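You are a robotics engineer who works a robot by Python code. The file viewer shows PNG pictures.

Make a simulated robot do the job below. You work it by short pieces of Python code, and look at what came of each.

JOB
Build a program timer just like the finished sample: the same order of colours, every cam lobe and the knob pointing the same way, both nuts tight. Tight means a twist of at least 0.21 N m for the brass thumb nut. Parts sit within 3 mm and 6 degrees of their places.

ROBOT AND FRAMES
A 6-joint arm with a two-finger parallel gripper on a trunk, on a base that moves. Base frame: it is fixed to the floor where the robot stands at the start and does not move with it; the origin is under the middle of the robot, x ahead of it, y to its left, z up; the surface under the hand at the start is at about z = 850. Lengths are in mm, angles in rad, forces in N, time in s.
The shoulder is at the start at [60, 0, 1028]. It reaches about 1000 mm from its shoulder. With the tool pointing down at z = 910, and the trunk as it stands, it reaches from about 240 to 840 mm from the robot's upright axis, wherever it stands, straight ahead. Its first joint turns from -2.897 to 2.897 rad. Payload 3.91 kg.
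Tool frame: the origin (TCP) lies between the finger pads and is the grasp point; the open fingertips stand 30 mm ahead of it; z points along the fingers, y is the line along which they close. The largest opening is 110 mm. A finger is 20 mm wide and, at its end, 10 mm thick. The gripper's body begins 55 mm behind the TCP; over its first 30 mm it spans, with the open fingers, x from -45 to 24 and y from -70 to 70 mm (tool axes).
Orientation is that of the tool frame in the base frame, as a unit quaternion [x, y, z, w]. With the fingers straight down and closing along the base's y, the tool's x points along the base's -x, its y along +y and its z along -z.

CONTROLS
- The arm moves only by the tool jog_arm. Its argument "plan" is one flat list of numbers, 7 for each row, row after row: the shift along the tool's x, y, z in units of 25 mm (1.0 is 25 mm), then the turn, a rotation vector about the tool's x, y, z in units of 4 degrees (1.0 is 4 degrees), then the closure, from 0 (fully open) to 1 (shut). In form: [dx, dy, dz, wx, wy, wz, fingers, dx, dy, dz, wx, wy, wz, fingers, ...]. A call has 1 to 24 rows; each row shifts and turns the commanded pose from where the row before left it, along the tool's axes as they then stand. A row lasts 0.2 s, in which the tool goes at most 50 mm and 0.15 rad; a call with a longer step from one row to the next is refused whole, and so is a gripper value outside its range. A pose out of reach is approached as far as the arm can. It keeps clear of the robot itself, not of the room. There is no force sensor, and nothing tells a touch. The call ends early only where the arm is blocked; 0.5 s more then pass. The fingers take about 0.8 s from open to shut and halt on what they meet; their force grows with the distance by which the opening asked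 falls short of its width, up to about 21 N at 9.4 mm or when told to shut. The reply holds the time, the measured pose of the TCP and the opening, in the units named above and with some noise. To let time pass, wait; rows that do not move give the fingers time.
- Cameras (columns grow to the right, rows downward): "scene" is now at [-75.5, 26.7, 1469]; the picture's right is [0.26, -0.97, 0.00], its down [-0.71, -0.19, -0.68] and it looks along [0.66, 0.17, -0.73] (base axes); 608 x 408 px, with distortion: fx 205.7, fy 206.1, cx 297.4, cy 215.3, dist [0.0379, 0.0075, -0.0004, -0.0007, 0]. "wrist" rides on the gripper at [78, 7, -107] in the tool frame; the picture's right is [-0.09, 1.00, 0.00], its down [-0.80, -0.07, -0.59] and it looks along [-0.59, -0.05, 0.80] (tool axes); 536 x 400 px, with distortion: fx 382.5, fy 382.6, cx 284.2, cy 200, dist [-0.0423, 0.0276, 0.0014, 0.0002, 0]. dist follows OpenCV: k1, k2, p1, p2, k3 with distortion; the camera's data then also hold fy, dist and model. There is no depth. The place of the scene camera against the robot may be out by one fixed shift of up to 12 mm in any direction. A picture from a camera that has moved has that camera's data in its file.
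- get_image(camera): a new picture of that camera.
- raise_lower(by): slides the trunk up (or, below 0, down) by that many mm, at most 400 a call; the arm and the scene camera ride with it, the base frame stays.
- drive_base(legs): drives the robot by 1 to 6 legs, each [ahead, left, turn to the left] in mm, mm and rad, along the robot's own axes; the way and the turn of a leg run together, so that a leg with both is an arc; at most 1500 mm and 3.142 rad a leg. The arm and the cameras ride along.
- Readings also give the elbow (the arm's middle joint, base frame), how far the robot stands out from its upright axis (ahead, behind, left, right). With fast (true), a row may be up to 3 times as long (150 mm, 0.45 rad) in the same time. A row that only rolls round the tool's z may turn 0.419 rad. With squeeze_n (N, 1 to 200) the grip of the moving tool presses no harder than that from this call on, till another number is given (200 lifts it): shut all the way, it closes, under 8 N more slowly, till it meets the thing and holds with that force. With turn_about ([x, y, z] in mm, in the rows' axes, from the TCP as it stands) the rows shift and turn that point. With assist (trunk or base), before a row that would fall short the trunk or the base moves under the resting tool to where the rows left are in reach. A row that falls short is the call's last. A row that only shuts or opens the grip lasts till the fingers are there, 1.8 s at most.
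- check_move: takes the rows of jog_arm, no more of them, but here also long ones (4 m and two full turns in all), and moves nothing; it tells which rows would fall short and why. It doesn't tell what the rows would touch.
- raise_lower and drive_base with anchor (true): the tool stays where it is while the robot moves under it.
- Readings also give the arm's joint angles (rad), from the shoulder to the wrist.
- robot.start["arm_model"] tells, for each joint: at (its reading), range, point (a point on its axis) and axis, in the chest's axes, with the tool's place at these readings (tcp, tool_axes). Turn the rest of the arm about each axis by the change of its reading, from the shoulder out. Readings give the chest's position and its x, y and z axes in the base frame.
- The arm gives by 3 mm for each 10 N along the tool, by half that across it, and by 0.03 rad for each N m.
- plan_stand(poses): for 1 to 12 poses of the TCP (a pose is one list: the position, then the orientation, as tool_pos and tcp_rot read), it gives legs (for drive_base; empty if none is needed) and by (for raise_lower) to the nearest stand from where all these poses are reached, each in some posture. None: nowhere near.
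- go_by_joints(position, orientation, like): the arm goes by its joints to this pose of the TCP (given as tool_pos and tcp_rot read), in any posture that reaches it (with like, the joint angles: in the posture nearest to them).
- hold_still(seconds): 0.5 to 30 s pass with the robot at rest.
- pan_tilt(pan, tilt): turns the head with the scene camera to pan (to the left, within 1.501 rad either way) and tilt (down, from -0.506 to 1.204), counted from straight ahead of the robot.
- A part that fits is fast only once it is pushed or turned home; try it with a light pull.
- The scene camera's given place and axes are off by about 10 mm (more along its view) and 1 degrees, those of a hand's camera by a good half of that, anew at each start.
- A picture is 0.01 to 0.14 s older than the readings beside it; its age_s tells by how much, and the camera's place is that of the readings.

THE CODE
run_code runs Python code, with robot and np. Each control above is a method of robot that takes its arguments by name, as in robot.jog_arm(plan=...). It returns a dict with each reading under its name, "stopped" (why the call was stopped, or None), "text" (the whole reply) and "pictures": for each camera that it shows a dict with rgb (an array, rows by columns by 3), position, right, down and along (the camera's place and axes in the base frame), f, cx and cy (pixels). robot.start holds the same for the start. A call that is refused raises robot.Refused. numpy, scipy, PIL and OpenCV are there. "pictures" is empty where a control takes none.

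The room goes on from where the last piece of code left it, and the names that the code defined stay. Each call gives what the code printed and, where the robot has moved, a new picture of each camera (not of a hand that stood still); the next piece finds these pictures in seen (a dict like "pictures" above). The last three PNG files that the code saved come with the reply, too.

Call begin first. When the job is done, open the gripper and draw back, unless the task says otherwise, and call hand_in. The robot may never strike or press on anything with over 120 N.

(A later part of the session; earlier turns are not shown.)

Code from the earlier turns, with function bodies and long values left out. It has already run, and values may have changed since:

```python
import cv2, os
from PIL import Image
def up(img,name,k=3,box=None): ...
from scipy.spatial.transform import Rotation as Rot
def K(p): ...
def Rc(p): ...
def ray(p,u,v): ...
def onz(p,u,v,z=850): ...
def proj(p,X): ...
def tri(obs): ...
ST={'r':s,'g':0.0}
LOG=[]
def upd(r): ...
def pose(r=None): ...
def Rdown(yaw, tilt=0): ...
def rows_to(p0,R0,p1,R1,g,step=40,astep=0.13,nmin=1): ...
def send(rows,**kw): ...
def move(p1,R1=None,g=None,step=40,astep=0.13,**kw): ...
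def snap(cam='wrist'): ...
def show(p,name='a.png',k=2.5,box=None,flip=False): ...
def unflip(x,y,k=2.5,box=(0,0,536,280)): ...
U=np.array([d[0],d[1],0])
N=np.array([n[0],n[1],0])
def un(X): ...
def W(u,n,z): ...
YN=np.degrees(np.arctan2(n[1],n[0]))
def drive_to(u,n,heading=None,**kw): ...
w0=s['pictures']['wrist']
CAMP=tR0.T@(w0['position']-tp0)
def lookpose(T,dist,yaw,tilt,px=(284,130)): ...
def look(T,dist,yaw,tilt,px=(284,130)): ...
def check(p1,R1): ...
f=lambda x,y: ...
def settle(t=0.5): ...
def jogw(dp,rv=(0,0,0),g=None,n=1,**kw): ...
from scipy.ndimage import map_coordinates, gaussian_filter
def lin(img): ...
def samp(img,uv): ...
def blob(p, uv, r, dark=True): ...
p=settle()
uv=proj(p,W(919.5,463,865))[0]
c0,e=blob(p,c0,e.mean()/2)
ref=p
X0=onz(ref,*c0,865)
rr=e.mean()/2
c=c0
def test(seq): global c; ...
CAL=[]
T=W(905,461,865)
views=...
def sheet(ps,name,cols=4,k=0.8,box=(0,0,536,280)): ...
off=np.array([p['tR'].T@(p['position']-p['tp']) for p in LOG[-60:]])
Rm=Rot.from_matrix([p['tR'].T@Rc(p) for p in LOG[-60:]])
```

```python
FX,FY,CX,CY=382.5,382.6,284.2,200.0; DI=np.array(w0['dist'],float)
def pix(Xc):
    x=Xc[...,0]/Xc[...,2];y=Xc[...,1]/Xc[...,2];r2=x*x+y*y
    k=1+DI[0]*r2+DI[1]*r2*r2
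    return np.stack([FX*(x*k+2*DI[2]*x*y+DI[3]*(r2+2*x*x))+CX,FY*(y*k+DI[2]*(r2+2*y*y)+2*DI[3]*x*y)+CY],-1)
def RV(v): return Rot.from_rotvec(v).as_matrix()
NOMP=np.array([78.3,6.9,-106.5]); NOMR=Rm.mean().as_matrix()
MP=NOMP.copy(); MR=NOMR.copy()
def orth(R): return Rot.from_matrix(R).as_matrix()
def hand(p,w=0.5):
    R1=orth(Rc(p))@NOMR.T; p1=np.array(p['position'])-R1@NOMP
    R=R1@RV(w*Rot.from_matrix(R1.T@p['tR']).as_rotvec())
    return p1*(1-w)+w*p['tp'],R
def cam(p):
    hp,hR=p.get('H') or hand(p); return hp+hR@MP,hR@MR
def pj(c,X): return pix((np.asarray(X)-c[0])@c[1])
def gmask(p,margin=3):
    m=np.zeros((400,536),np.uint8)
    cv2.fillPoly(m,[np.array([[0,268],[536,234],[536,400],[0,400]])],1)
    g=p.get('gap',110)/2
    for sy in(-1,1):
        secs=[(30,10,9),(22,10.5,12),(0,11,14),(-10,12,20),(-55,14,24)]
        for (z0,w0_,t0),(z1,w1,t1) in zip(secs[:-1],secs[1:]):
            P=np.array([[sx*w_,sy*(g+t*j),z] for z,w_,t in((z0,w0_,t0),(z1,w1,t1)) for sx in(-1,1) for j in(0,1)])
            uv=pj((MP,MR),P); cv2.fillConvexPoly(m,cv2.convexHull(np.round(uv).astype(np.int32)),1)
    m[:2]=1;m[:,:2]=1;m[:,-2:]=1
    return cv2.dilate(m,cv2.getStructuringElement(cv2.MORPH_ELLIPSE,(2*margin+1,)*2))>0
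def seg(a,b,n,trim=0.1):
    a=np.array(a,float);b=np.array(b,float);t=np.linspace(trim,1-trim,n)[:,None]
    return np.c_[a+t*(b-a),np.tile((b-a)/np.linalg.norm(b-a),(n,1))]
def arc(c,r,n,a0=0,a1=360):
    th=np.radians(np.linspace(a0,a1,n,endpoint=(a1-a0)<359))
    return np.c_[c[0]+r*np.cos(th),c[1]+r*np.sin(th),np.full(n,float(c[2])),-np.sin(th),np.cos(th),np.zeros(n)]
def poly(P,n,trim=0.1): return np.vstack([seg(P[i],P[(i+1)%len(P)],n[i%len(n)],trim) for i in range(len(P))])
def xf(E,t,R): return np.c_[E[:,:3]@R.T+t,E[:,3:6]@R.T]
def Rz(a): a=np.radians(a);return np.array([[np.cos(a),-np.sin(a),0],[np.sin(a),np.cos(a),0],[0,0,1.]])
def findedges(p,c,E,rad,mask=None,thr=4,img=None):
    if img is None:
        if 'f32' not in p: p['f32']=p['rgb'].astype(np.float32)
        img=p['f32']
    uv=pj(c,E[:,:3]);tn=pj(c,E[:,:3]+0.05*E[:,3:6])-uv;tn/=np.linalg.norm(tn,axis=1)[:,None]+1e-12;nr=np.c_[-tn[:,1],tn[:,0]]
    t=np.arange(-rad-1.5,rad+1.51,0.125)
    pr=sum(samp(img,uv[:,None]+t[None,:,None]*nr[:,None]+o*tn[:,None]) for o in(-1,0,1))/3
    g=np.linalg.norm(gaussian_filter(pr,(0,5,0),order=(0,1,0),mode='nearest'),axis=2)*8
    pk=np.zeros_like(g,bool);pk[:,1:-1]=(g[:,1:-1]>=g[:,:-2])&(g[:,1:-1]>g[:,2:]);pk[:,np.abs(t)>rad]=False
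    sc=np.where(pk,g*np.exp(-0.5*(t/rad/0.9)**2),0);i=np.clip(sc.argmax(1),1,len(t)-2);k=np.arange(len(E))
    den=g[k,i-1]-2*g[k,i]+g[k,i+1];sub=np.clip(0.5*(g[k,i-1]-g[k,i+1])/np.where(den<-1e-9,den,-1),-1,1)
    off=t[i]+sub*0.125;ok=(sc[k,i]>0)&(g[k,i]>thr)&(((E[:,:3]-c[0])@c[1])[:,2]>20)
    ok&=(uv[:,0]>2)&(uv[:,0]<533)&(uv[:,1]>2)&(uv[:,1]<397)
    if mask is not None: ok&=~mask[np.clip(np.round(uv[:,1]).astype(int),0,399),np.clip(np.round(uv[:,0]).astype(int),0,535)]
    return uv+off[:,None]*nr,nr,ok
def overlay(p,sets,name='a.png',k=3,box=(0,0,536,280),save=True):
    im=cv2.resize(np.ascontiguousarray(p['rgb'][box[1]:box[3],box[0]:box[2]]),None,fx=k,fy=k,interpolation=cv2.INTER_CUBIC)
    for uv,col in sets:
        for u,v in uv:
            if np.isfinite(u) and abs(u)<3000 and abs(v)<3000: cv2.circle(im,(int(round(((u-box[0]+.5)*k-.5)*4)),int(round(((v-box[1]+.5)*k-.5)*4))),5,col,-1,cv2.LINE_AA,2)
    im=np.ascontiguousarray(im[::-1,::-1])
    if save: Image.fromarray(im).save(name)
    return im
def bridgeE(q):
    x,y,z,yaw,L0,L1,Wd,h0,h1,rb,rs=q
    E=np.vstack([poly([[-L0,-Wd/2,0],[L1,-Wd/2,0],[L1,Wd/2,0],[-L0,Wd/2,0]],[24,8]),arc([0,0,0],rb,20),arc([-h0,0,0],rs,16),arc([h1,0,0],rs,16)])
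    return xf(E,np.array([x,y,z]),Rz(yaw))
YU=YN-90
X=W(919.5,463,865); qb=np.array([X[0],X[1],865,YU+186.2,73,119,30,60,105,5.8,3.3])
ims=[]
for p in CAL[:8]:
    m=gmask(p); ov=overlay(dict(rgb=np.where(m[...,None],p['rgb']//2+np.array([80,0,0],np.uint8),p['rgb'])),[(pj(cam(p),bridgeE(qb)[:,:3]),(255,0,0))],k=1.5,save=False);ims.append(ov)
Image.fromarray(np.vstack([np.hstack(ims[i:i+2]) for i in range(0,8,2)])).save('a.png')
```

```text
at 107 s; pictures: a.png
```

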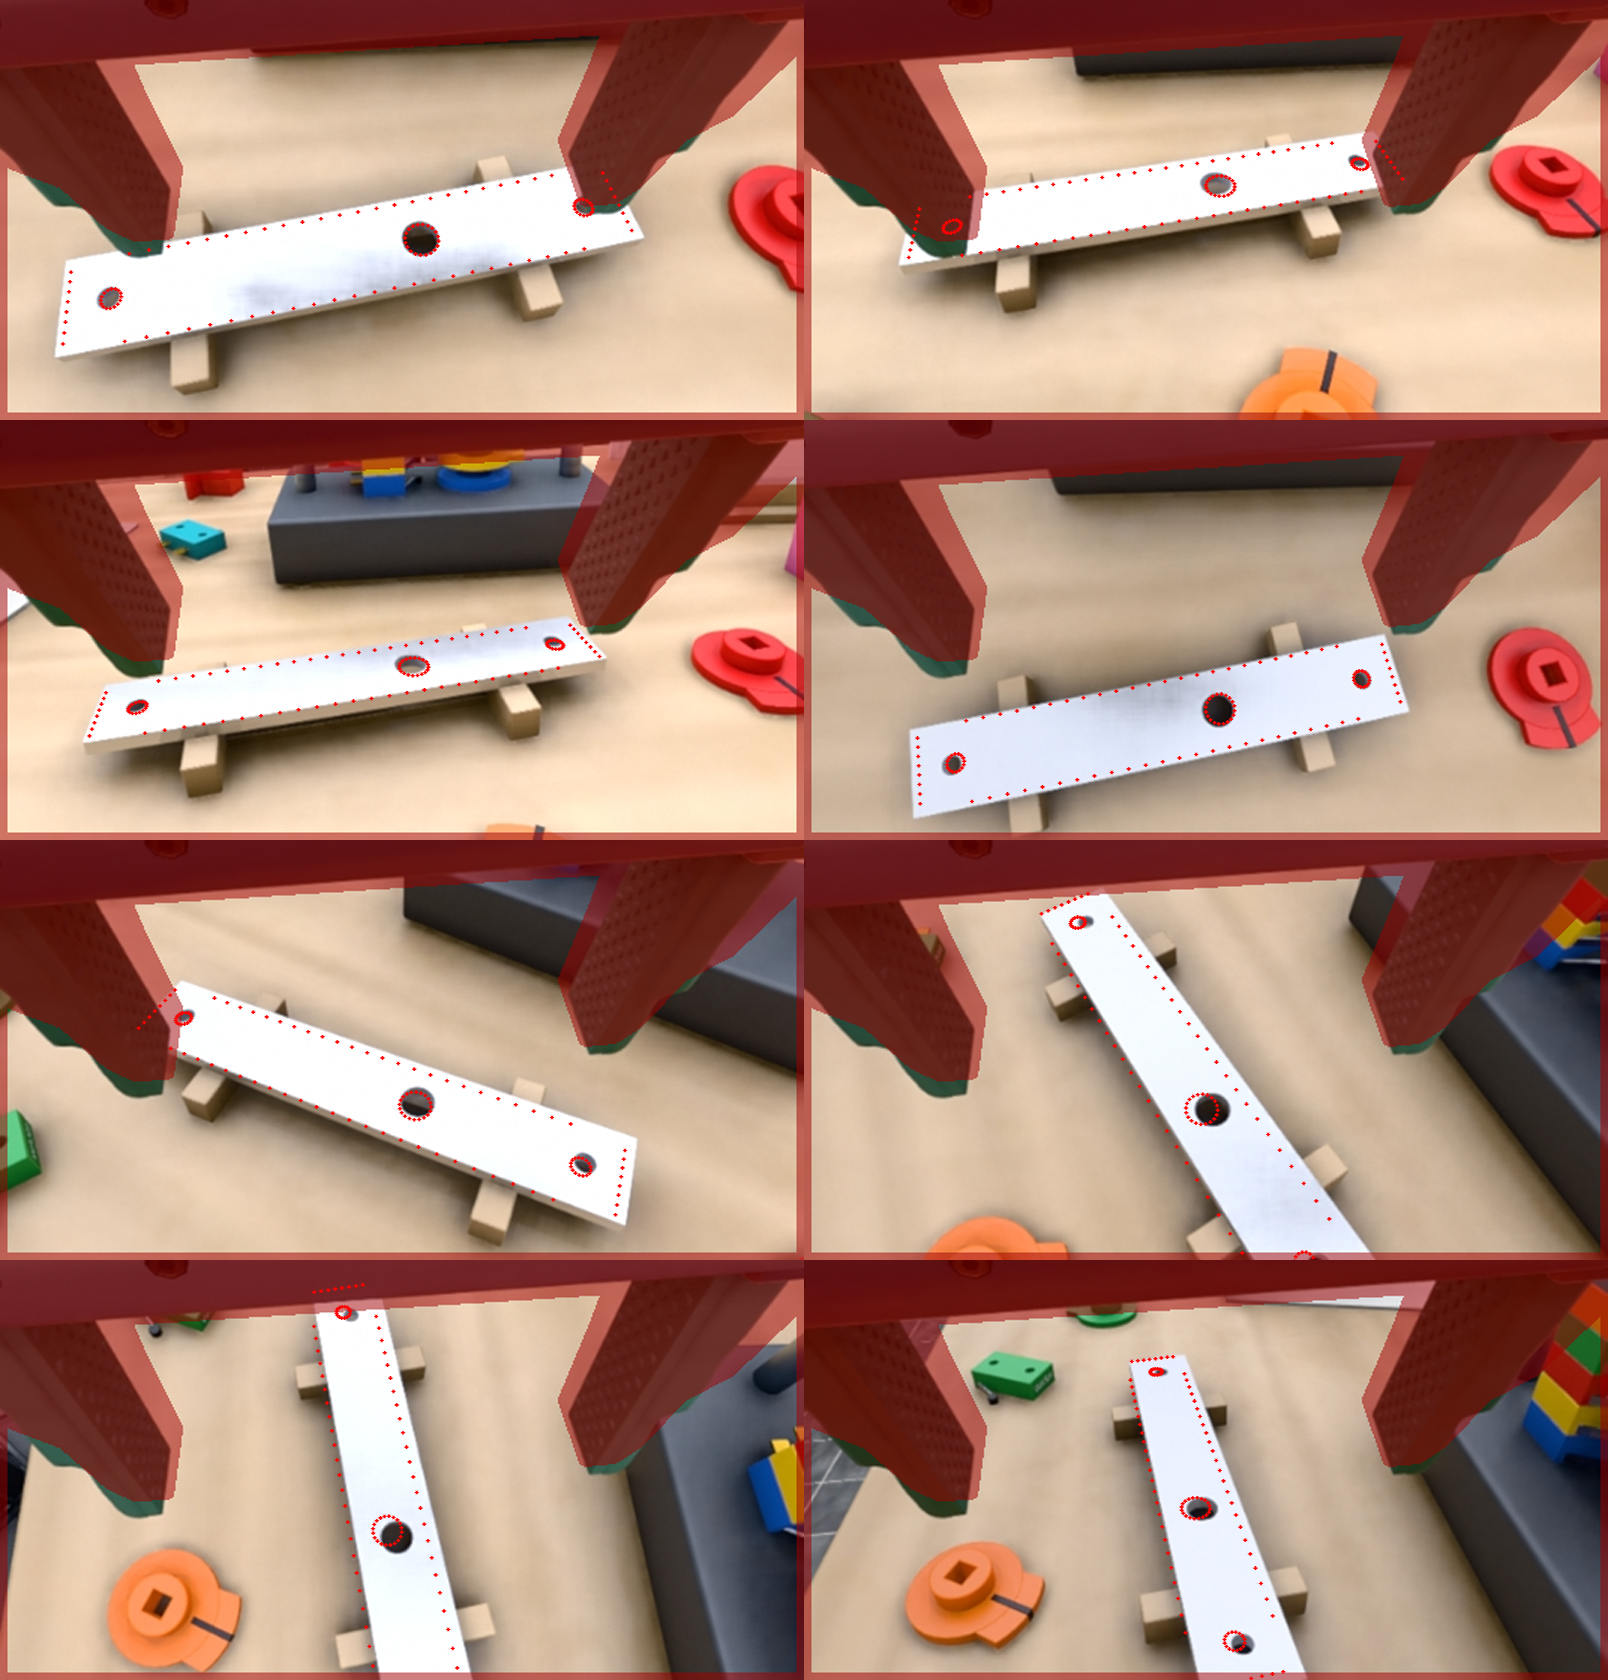

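```python
def applyH(H,dv): return H[0]+H[1]@dv[:3],H[1]@RV(dv[3:]*1e-3)
def fit(ps,model,q0,sq,rads=(8,5,3,2,1.5),mount=False,sp=0.5,sr=1.0,sig=0.4,masks=None,thr=4,verbose=False,H0=None,inner=3):
    """model(q,c)->edges in the world (c: camera of the initial guess, for visibility)"""
    q=np.array(q0,float);sq=np.broadcast_to(np.array(sq,float),q.shape);nq=len(q);nv=len(ps)
    H0=H0 or [hand(p) for p in ps];dv=np.zeros((nv,6));dm=np.zeros(6)
    masks=masks or [gmask(p) for p in ps]
    def C(i,d,m):
        hp,hR=applyH(H0[i],d);return hp+hR@(MP+m[:3]),hR@MR@RV(m[3:]*1e-3)
    ng=nq+(6 if mount else 0);free=[j for j in range(nq) if sq[j]>0]
    for rad in rads:
        obs=[]
        for i,p in enumerate(ps):
            c=C(i,dv[i],dm);E=model(q,c);f,nr,ok=findedges(p,c,E,rad,masks[i],thr)
            if E.shape[1]>6: ok&=E[:,6]>0
            obs.append((f[ok],nr[ok],ok,c))
        for it in range(inner):
            A=np.zeros((ng+6*nv,)*2);b=np.zeros(ng+6*nv);allr=[]
            for i,(f,nr,ok,c0) in enumerate(obs):
                if ok.sum()==0: allr.append(np.zeros(0));continue
                res=lambda X,c:((pj(c,X)-f)*nr).sum(1)
                c=C(i,dv[i],dm);X=model(q,c0)[ok,:3];r=res(X,c);J=np.zeros((len(r),ng+6));e=1e-2
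                for j in free: qq=q.copy();qq[j]+=e;J[:,j]=(res(model(qq,c0)[ok,:3],c)-r)/e
                for j in range(6):
                    d6=np.zeros(6);d6[j]=e
                    if mount: J[:,nq+j]=(res(X,C(i,dv[i],dm+d6))-r)/e
                    J[:,ng+j]=(res(X,C(i,dv[i]+d6,dm))-r)/e
                s_=max(sig,rad*0.25);w=1/(1+(r/s_)**2)/s_**2*0.5
                idx=np.r_[np.arange(ng),ng+6*i+np.arange(6)]
                A[np.ix_(idx,idx)]+=J.T@(J*w[:,None]);b[idx]+=J.T@(w*r);allr.append(r)
            pw=np.r_[1/np.maximum(sq,1e-6)**2,([1/8**2]*3+[1/20**2]*3 if mount else []),np.tile([1/sp**2]*3+[1/sr**2]*3,nv)]
            x=np.r_[q-q0,(dm if mount else []),dv.ravel()]
            dx=-np.linalg.solve(A+np.diag(pw),b+pw*x);q+=dx[:nq]
            if mount: dm+=dx[nq:ng]
            dv+=dx[ng:].reshape(nv,6)
        r=np.concatenate(allr)
        if verbose: print(rad,len(r),'med',np.median(np.abs(r)).round(3))
    cov=np.linalg.inv(A+np.diag(pw))
    return dict(q=q,dv=dv,dm=dm,sd=np.sqrt(np.diag(cov))[:ng],med=float(np.median(np.abs(r))) if len(r) else 9,n=len(r),inl=int((np.abs(r)<0.7).sum()),cams=[C(i,dv[i],dm) for i in range(nv)],H=[applyH(H0[i],dv[i]) for i in range(nv)],obs=obs,res=allr)
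F=fit(CAL,lambda q,c:bridgeE(q),qb,[10,10,10,3,3,3,2,2,2,1,1],rads=(12,9,6,4,3,2,1.5),mount=True,verbose=True)
print(F['q'],un(F['q'][:3]));print(F['dm']);print(F['sd']);print(F['dv'],F['dv'].std(0))
```

```text
12 1760 med 0.351
9 1761 med 0.191
6 1761 med 0.141
4 1760 med 0.124
3 1756 med 0.114
2 1756 med 0.102
1.5 1753 med 0.095
[ 972.509 -339.765  869.621  139.313   75.153  119.174   32.22    60.02   104.078    6.116    3.389] [918.57  466.309 869.621]
[-4.658  0.043 -1.553  1.707 -4.317 11.748]
[0.172 0.173 0.547 0.145 0.268 0.422 0.116 0.216 0.369 0.029 0.024 0.424 0.457 0.964 1.005 2.083 1.901]
[[ 0.114  0.458 -0.361 -0.344 -0.011  0.285]
 [-0.444 -0.512  0.222  0.112  0.129  0.411]
 [-0.355 -0.028  0.071  0.115  0.058 -0.17 ]
 [ 0.334 -0.159 -0.512 -0.244  0.15   0.473]
 [ 0.475 -0.231  0.024 -0.059  0.153  0.407]
 [ 0.357  0.968 -0.107 -0.297  0.12  -0.362]
 [-0.208  0.078 -0.138  0.092 -0.017 -0.597]
 [ 0.198 -0.66  -0.18   0.203 -0.231 -0.102]
 [-0.232 -0.123 -0.241  0.214 -0.121 -0.316]
 [-0.434  0.001  0.256 -0.041 -0.015  0.052]
 [-0.517  0.417 -0.178 -0.19  -0.318 -0.164]
 [ 0.87   0.022  0.821  0.083  0.398 -0.429]
 [ 0.318 -0.146 -0.193  0.027  0.107  0.455]
 [-0.326 -0.527 -0.304  0.218 -0.232  0.167]
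 [-0.36   0.956 -0.119 -0.298 -0.143 -0.537]
 [ 0.172 -0.761 -0.235  0.478  0.034  0.226]
 [-0.028 -0.099  0.782 -0.142 -0.139  0.539]
 [ 0.05   0.346  0.384  0.066  0.093 -0.306]] [0.374 0.474 0.357 0.214 0.171 0.368]
at 107 s; pictures: none, as the robot has not moved
```

```python
MP=MP+F['dm'][:3]; MR=MR@RV(F['dm'][3:]*1e-3); QB=F['q'].copy(); CAMP,CAMR=MP,MR
for p,H in zip(CAL,F['H']): p['H']=H
def rayc(c,u,v):
    n=cv2.undistortPointsIter(np.array([[[u,v]]],float),K(w0),DI,None,None,(3,50,1e-9))[0,0]
    d=c[1]@np.array([n[0],n[1],1.]);return c[0],d/np.linalg.norm(d)
def oz(p,u,v,z):
    o,d=rayc(cam(p),u,v);return o+d*(z-o[2])/d[2]
def tri2(obs):
    A=np.zeros((3,3));b=np.zeros(3);rs=[]
    for p,u,v in obs:
        o,d=rayc(cam(p),u,v);M=np.eye(3)-np.outer(d,d);A+=M;b+=M@o;rs.append((o,M))
    X=np.linalg.solve(A,b);return X,np.round([float(np.linalg.norm(M@(X-o))) for o,M in rs],2)
def pose(r=None):
    r=r or ST['r']; return np.array(r['tool_pos'],float),Rot.from_quat(r['tcp_rot']).as_matrix()
_snap=snap
def snap(cam='wrist'):
    p=_snap(cam); p['gap']=ST['r']['finger_gap']; p['J']=ST['r']['joint angles']; return p
def lookS(T,dist,yaw,tilt,px=(284,130)):
    p,R=lookpose(T,dist,yaw,tilt,px);r=move(p,R)
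    if 'out of reach' in r['text']: print('REACH')
    return settle()
Tc=W(937,366,860);Ts=W(790,362,860)
VC=[lookS(Tc,ds,YN+yw,tl,(284,125)) for yw,tl,ds in[(0,-15,185),(0,25,190),(80,0,185),(-70,0,185)]]
move(W(860,360,980),Rdown(YN))
VS=[lookS(Ts,ds,YN+yw,tl,(284,125)) for yw,tl,ds in[(0,25,190),(60,20,190),(70,-10,185),(0,-10,185)]]
sheet(VC,'a.png',2,5,(195,45,375,205));sheet(VS,'b.png',2,5,(195,45,375,205))
```

```text
REACH
at 131 s; pictures: scene, wrist, a.png, b.png
```

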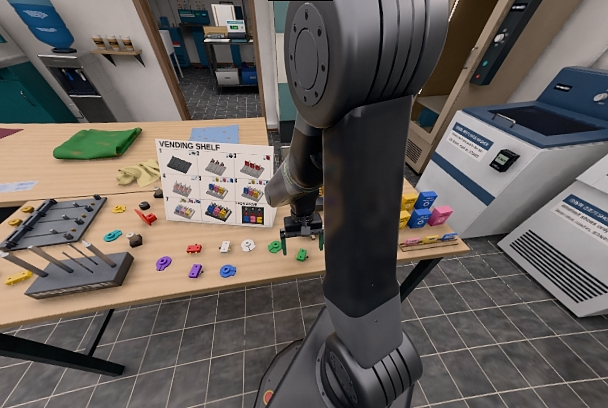

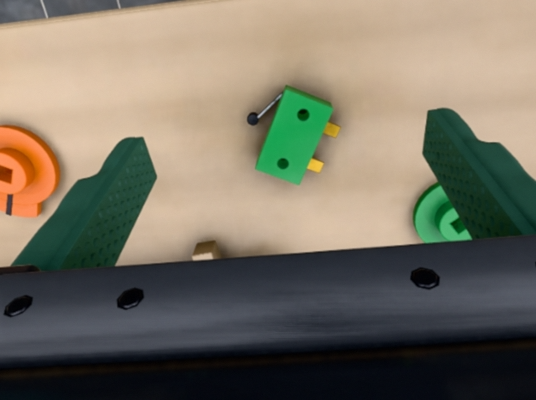

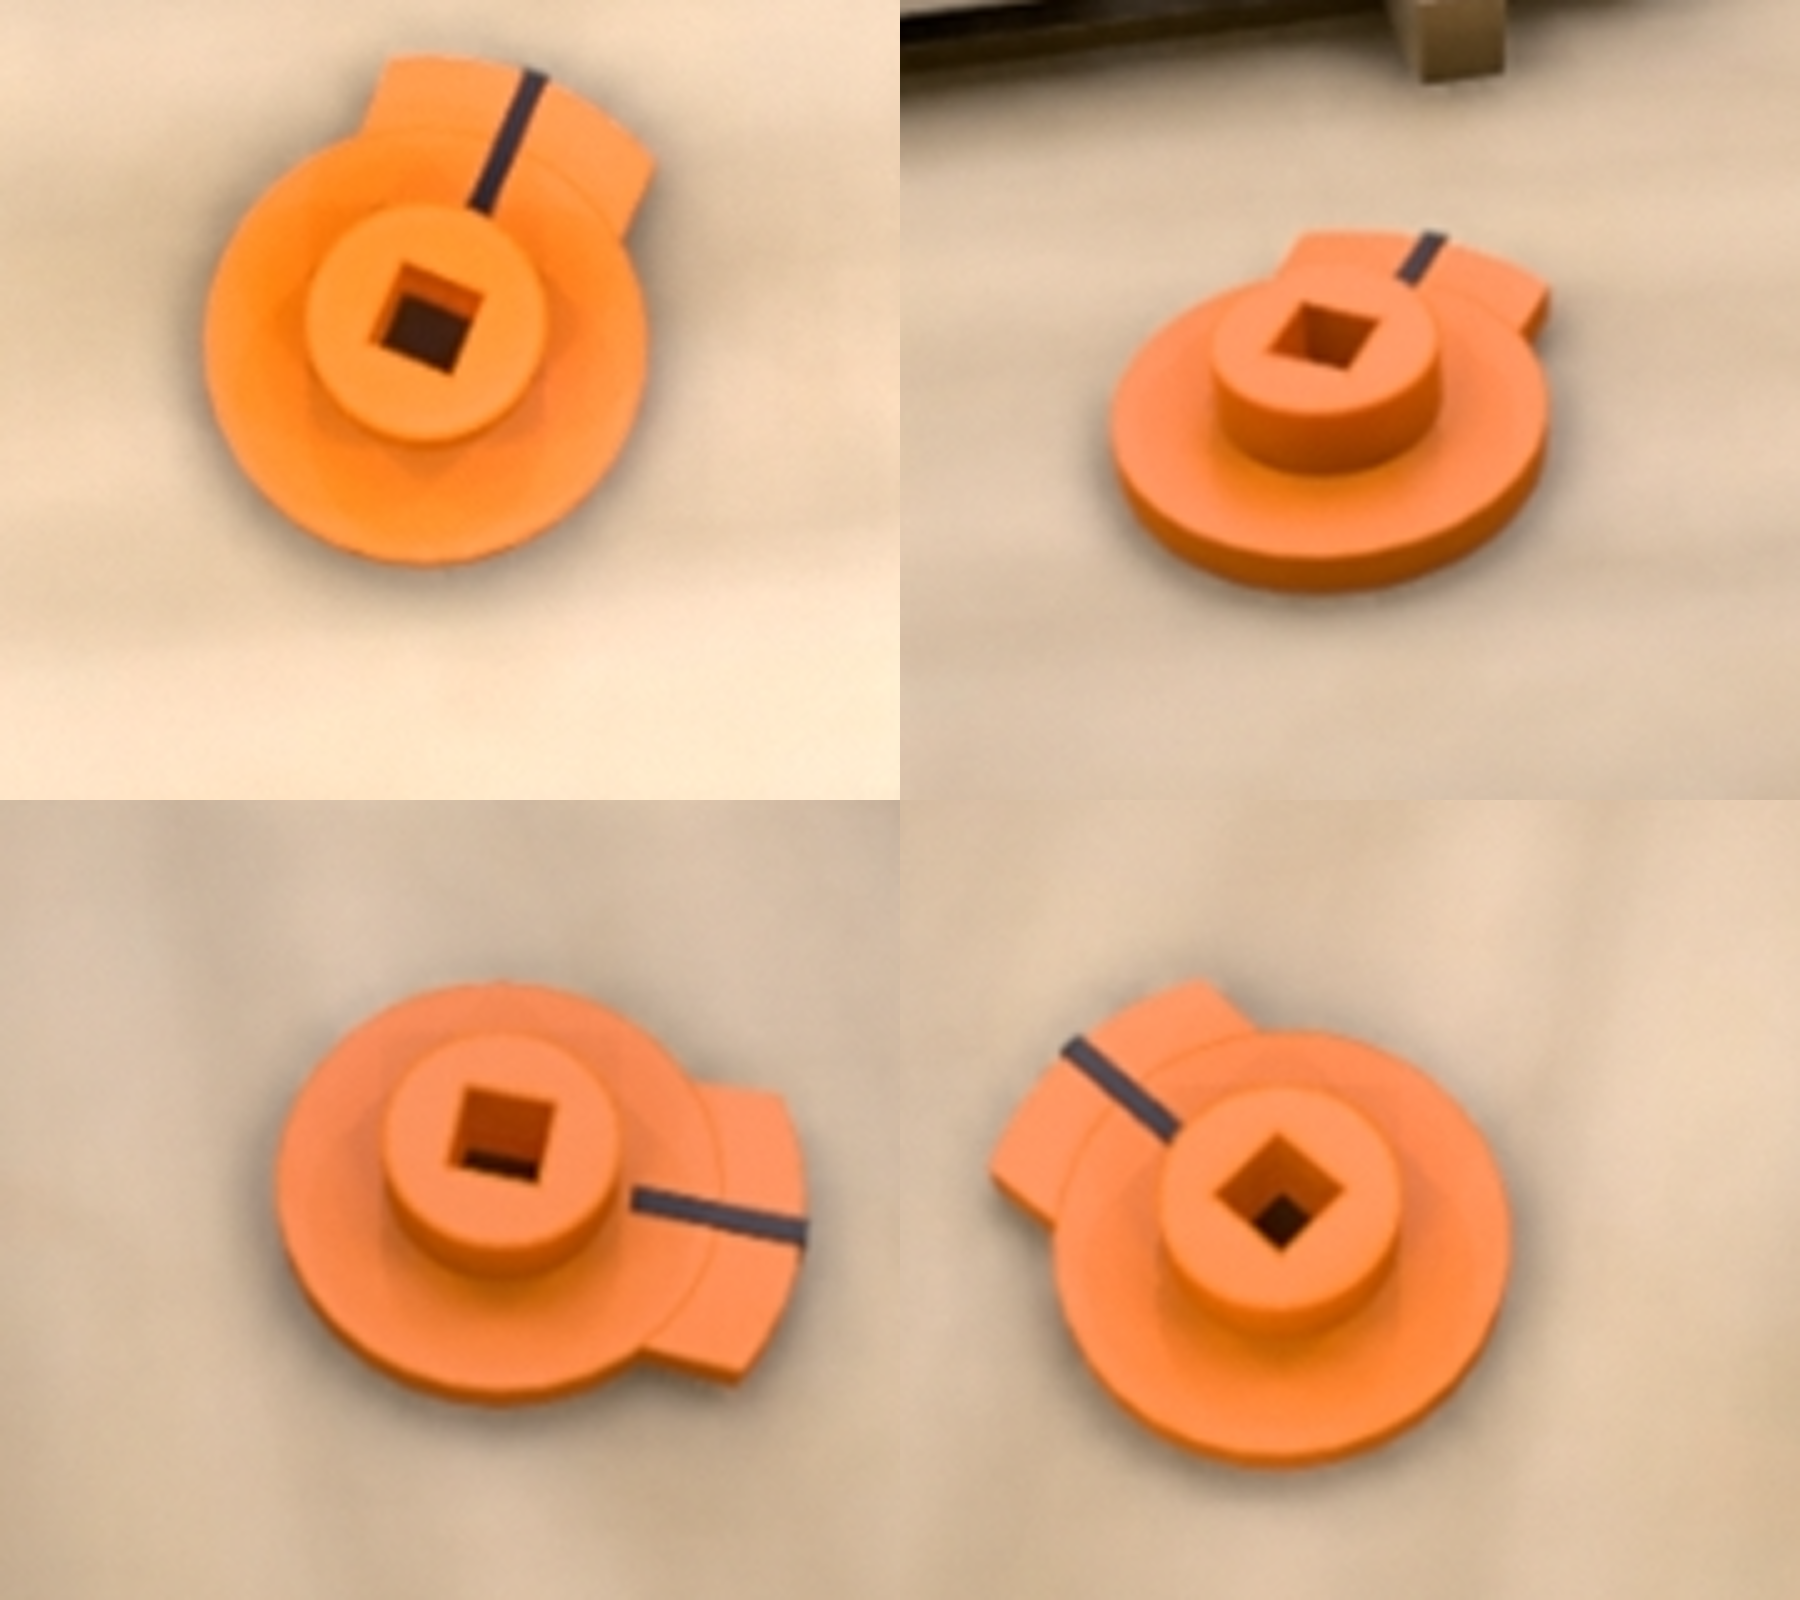

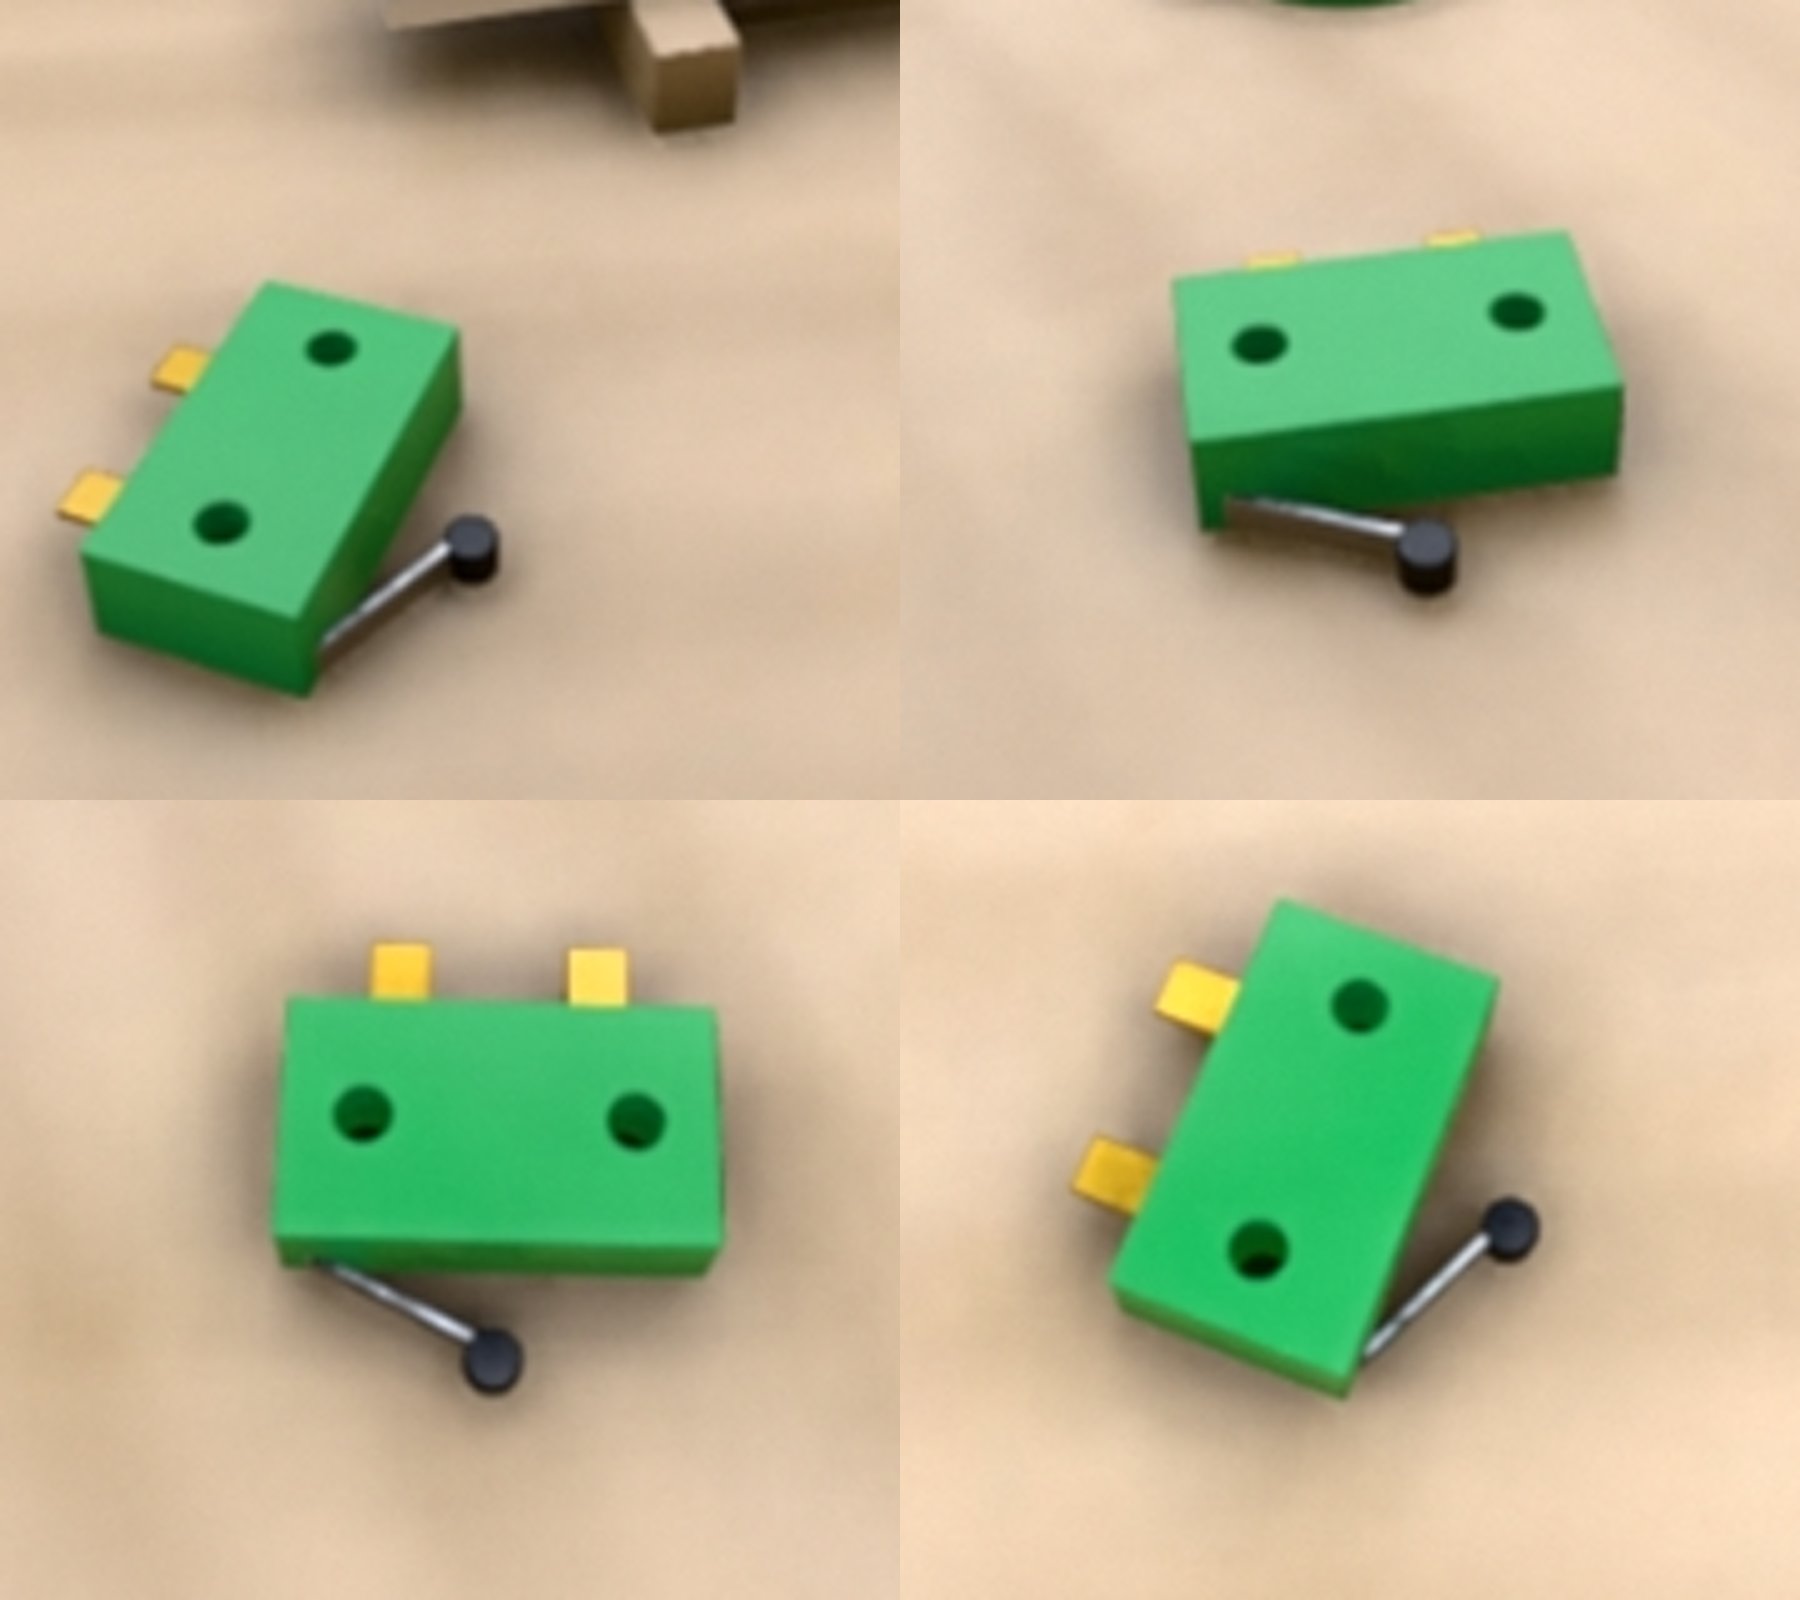

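```python
BX=(195,45,375,205)
def sh(x,y,k=5,box=BX):
    w_=(box[2]-box[0])*k;h_=(box[3]-box[1])*k;return unflip(x%w_,y%h_,k,box)
Xc,e=tri2([(VC[i],*sh(*xy)) for i,xy in enumerate([(427,319),(1325,336),(502,1135),(1279,1192)])]);print(un(Xc),e)
Xl,e=tri2([(VC[i],*sh(*xy)) for i,xy in enumerate([(537,73),(1436,235),(806,1233),(1071,1045)])]);print(un(Xl),e,np.linalg.norm((Xl-Xc)[:2]))
H1,e=tri2([(VS[i],*sh(*xy)) for i,xy in enumerate([(221,523),(1259,344),(363,1113),(1258,1249)])]);print(un(H1),e)
H2,e=tri2([(VS[i],*sh(*xy)) for i,xy in enumerate([(331,348),(1517,312),(636,1121),(1360,1006)])]);print(un(H2),e,np.linalg.norm(H1-H2))
def addv(E,v): return np.c_[E[:,:6],np.broadcast_to(np.array(v,float),(len(E),))]
def camL(dm,cl):
    a,Rh,hh,Rd,ht,Rl,lw=dm; h=a/2
    sq_=addv(poly([[h,h,0],[-h,h,0],[-h,-h,0],[h,-h,0]],[6],0.2),1)
    def near(E): 
        v=cl-E[:,:3];nn=E[:,:2]/np.linalg.norm(E[:,:2],axis=1)[:,None];return (v[:,:2]*nn).sum(1)/np.linalg.norm(v,axis=1)
    def nothub(E):
        v=cl-E[:,:3];P=E[:,:2]+v[:,:2]*((0-E[:,2])/v[:,2])[:,None];return np.linalg.norm(P,axis=1)>Rh+1.5
    hub=arc([0,0,0],Rh,36);hub=addv(hub,near(hub)>0.2)
    top=arc([0,0,-hh],Rd,44,60,300);nt=near(top);top=addv(top,((nt<0.02)|(nt>0.4))&nothub(top))
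    bot=arc([0,0,-ht],Rd,44,60,300);bot=addv(bot,near(bot)>0.3)
    ln=np.vstack([seg([13.5,y,-hh+0.1],[Rl,y,-hh+0.1],10) for y in(-lw/2,lw/2)]);ln=addv(ln,nothub(ln))
    return np.vstack([sq_,hub,top,bot,ln])
def place(Efun,t,R,c):
    E=Efun(R.T@(c[0]-t));return np.c_[xf(E,t,R),E[:,6]]
def camM(q,c): return place(lambda cl:camL(q[4:],cl),q[:3],Rz(q[3]),c)
q0=np.r_[Xc,np.degrees(np.arctan2(*(Xl-Xc)[1::-1])),8.6,11.5,8,22,13,30,2.4]
Fc=fit(VC,camM,q0,[3,3,3,5,1,1,2,1,2,0,1],rads=(4,3,2,1.5),verbose=True);print(Fc['q'],Fc['sd'],Fc['dv'])
def swL(dm,cl):
    Lx,Ly,ht,hs,hr,ox=dm;x,y=Lx/2,Ly/2
    P=np.array([[x+ox,y,0],[-x+ox,y,0],[-x+ox,-y,0],[x+ox,-y,0]]);nr=np.array([[0,1],[-1,0],[0,-1],[1,0]]);out=[]
    for i in range(4):
        E=seg(P[i],P[(i+1)%4],[10,18][i%2],0.08);v=cl-E[:,:3];s_=v[:,:2]@nr[i]/np.linalg.norm(v,axis=1)
        vis=(s_<0.0)|(s_>0.15)
        if i==3: vis&=np.abs(np.abs(E[:,1])-9.5)>4.5
        out.append(addv(E,vis))
        if i in(0,2): Eb=E.copy();Eb[:,2]=-ht;out.append(addv(Eb,s_>0.2))
    return np.vstack(out+[addv(arc([0,sy*hs,0],hr,16),1) for sy in(1,-1)])
def swM(q,c): return place(lambda cl:swL(q[4:],cl),q[:3],Rz(q[3]),c)
q0=np.r_[(H1+H2)/2,np.degrees(np.arctan2(*(H1-H2)[1::-1]))-90,24,42,13,13,2.8,0]
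Fs=fit(VS,swM,q0,[3,3,3,5,2,2,2,1,1,1],rads=(4,3,2,1.5),verbose=True);print(Fs['q'],Fs['sd'],Fs['dv'])
def ovs(ps,F,model,name,k=4,box=BX,cols=2):
    ims=[]
    for p,c,o in zip(ps,F['cams'],F['obs']):
        E=model(F['q'],c);ims.append(overlay(p,[(pj(c,E[E[:,6]>0,:3]),(255,0,255)),(pj(c,E[o[2],:3]),(0,0,255))],k=k,box=box,save=False))
    while len(ims)%cols: ims.append(ims[0]*0)
    Image.fromarray(np.vstack([np.hstack(ims[i:i+cols]) for i in range(0,len(ims),cols)])).save(name)
ovs(VC,Fc,camM,'a.png');ovs(VS,Fs,swM,'b.png')
```

```text
[934.391 372.038 862.868] [0.32 0.63 0.77 0.51]
[948.64  398.564 855.001] [0.44 0.69 0.83 0.42] 30.110308312824934
[779.988 356.616 863.355] [0.74 0.19 0.71 0.33]
[791.834 379.609 863.416] [0.75 0.1  0.6  0.32] 25.865406888449197
4 334 med 0.096
3 336 med 0.091
2 336 med 0.09
1.5 336 med 0.086
[ 915.371 -416.397  863.003   15.499    8.627   11.516    8.074   22.026   12.869   30.       2.744] [0.293 0.287 0.554 0.126 0.068 0.072 0.098 0.077 0.136 0.    0.081] [[ 0.115  0.365  0.181 -0.111 -0.004 -0.04 ]
 [-0.565  0.345 -0.082 -0.081 -0.132 -0.101]
 [ 0.757 -0.329  0.01   0.076  0.078 -0.015]
 [ 0.262 -0.453  0.161  0.035  0.152  0.134]]
4 304 med 0.108
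3 304 med 0.092
2 304 med 0.084
1.5 304 med 0.082
[ 809.845 -312.024  863.298 -253.204   23.577   41.738   12.37    12.933    2.707   -0.062] [0.273 0.403 0.643 0.121 0.118 0.174 0.206 0.063 0.029 0.055] [[ 0.218 -0.735 -0.182  0.25  -0.123 -0.039]
 [ 0.003 -0.119  0.236  0.024  0.031  0.067]
 [-0.441  0.364 -0.287 -0.111 -0.126  0.012]
 [-0.309  0.145  0.023  0.003 -0.063 -0.058]]
at 131 s; pictures: a.png, b.png
```

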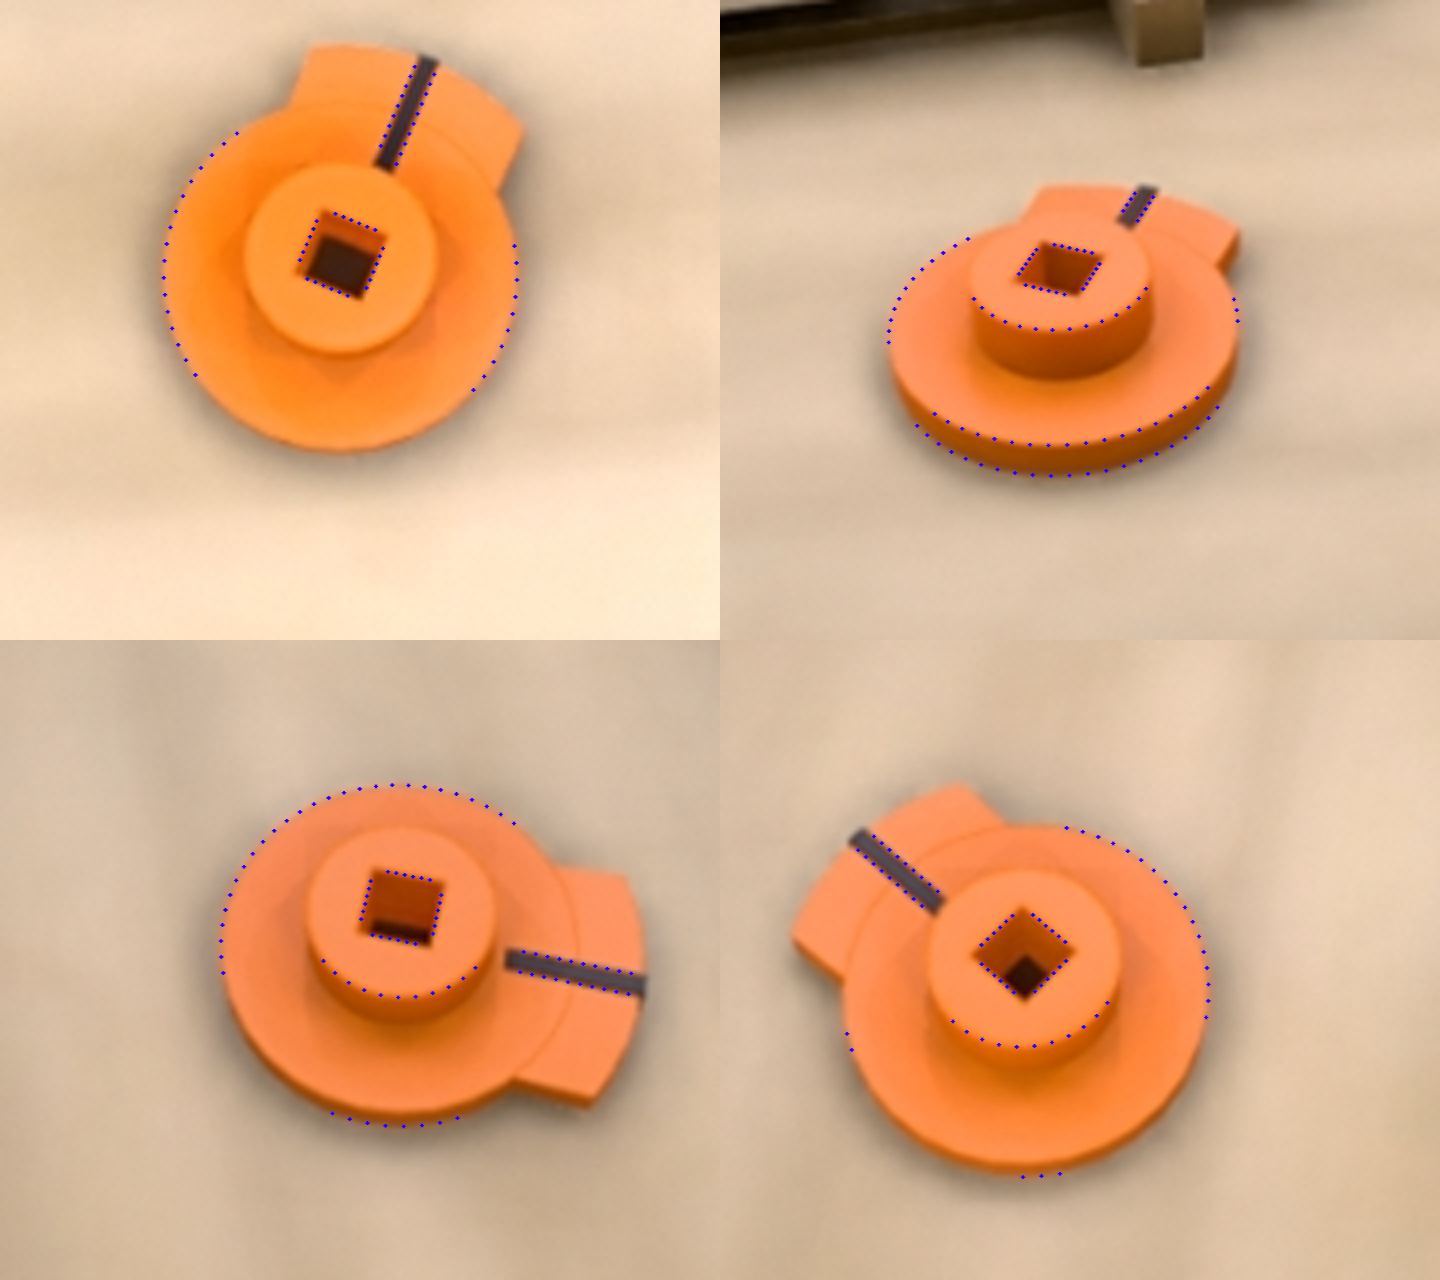

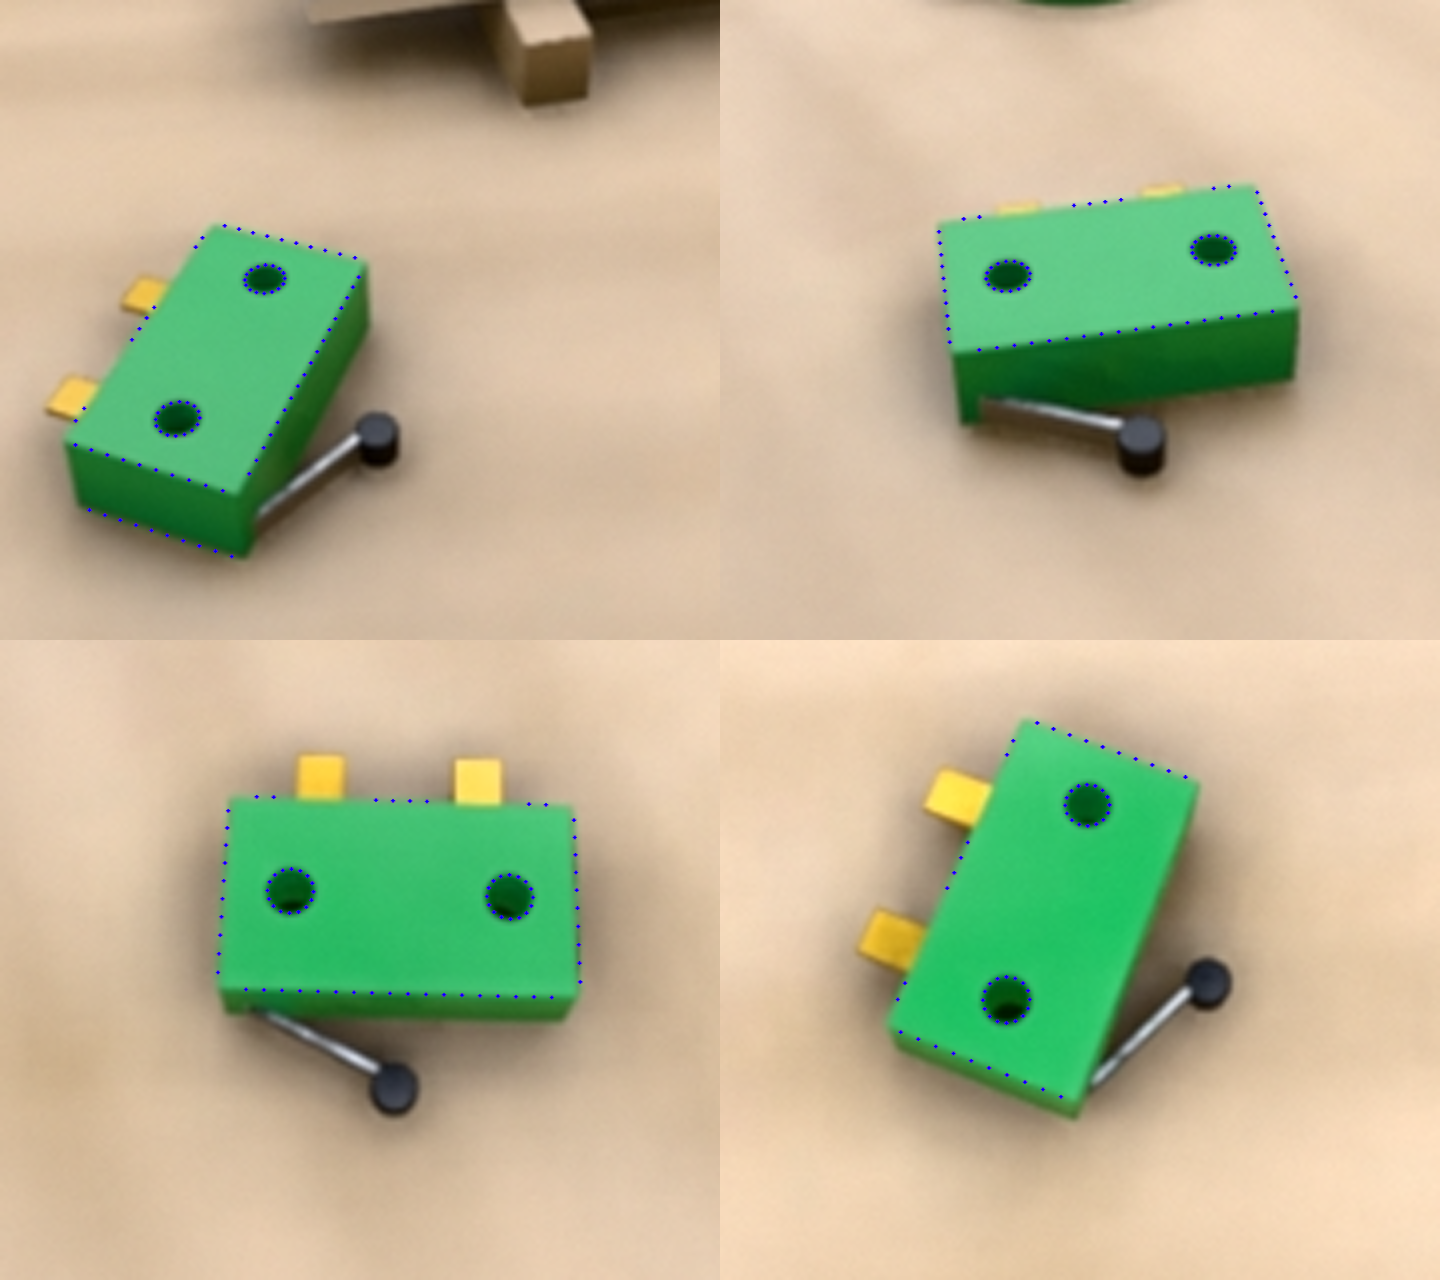

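```python
DC=np.array([8.63,11.52,8.05,22.03,12.9,30,2.74]); DS=np.array([23.65,41.9,12.5,13.0,2.72,0])
move(W(800,320,1120),Rdown(YN))
drive_to(300,-5)
upd(robot.pan_tilt(pan=1.0,tilt=0.85))
print(un(pose()[0]))
move(W(130,330,1150),Rdown(YN)); p=settle(); show(p,'a.png',3,(0,0,536,280),flip=True)
print(ST['r']['text'])
```

```text
None [206.3, -227.0, 0.003] [438.3, 1.7, 1120.2]
[ 305.037  318.071 1119.3  ]
time_s: 138.4
tool_pos: [326.3, 134.8, 1151.2]
tcp_rot: [-0.374, 0.927, -0.001, 0.001]
finger_gap: 109.8
joint angles: [-1.58, 0.145, 0.0, 1.58, -0.002, 1.417, 0.815]
elbow: [266.6, -215.8, 1460.3]
trunk travel left (down, up): [-444.0, 96.0]
robot x, y, heading: [206.3, -227.0, 0.003]
stands out: [280.0, 280.0, 420.0, 280.0]
chest position: [205.6, -226.8, 1028.4]
chest axes: [[1.0, 0.0023, 0.0004], [-0.0023, 1.0, -0.0009], [-0.0004, 0.0009, 1.0]]
head pan, tilt: [1.0, 0.852]
at 138 s; pictures: scene, wrist, a.png
```

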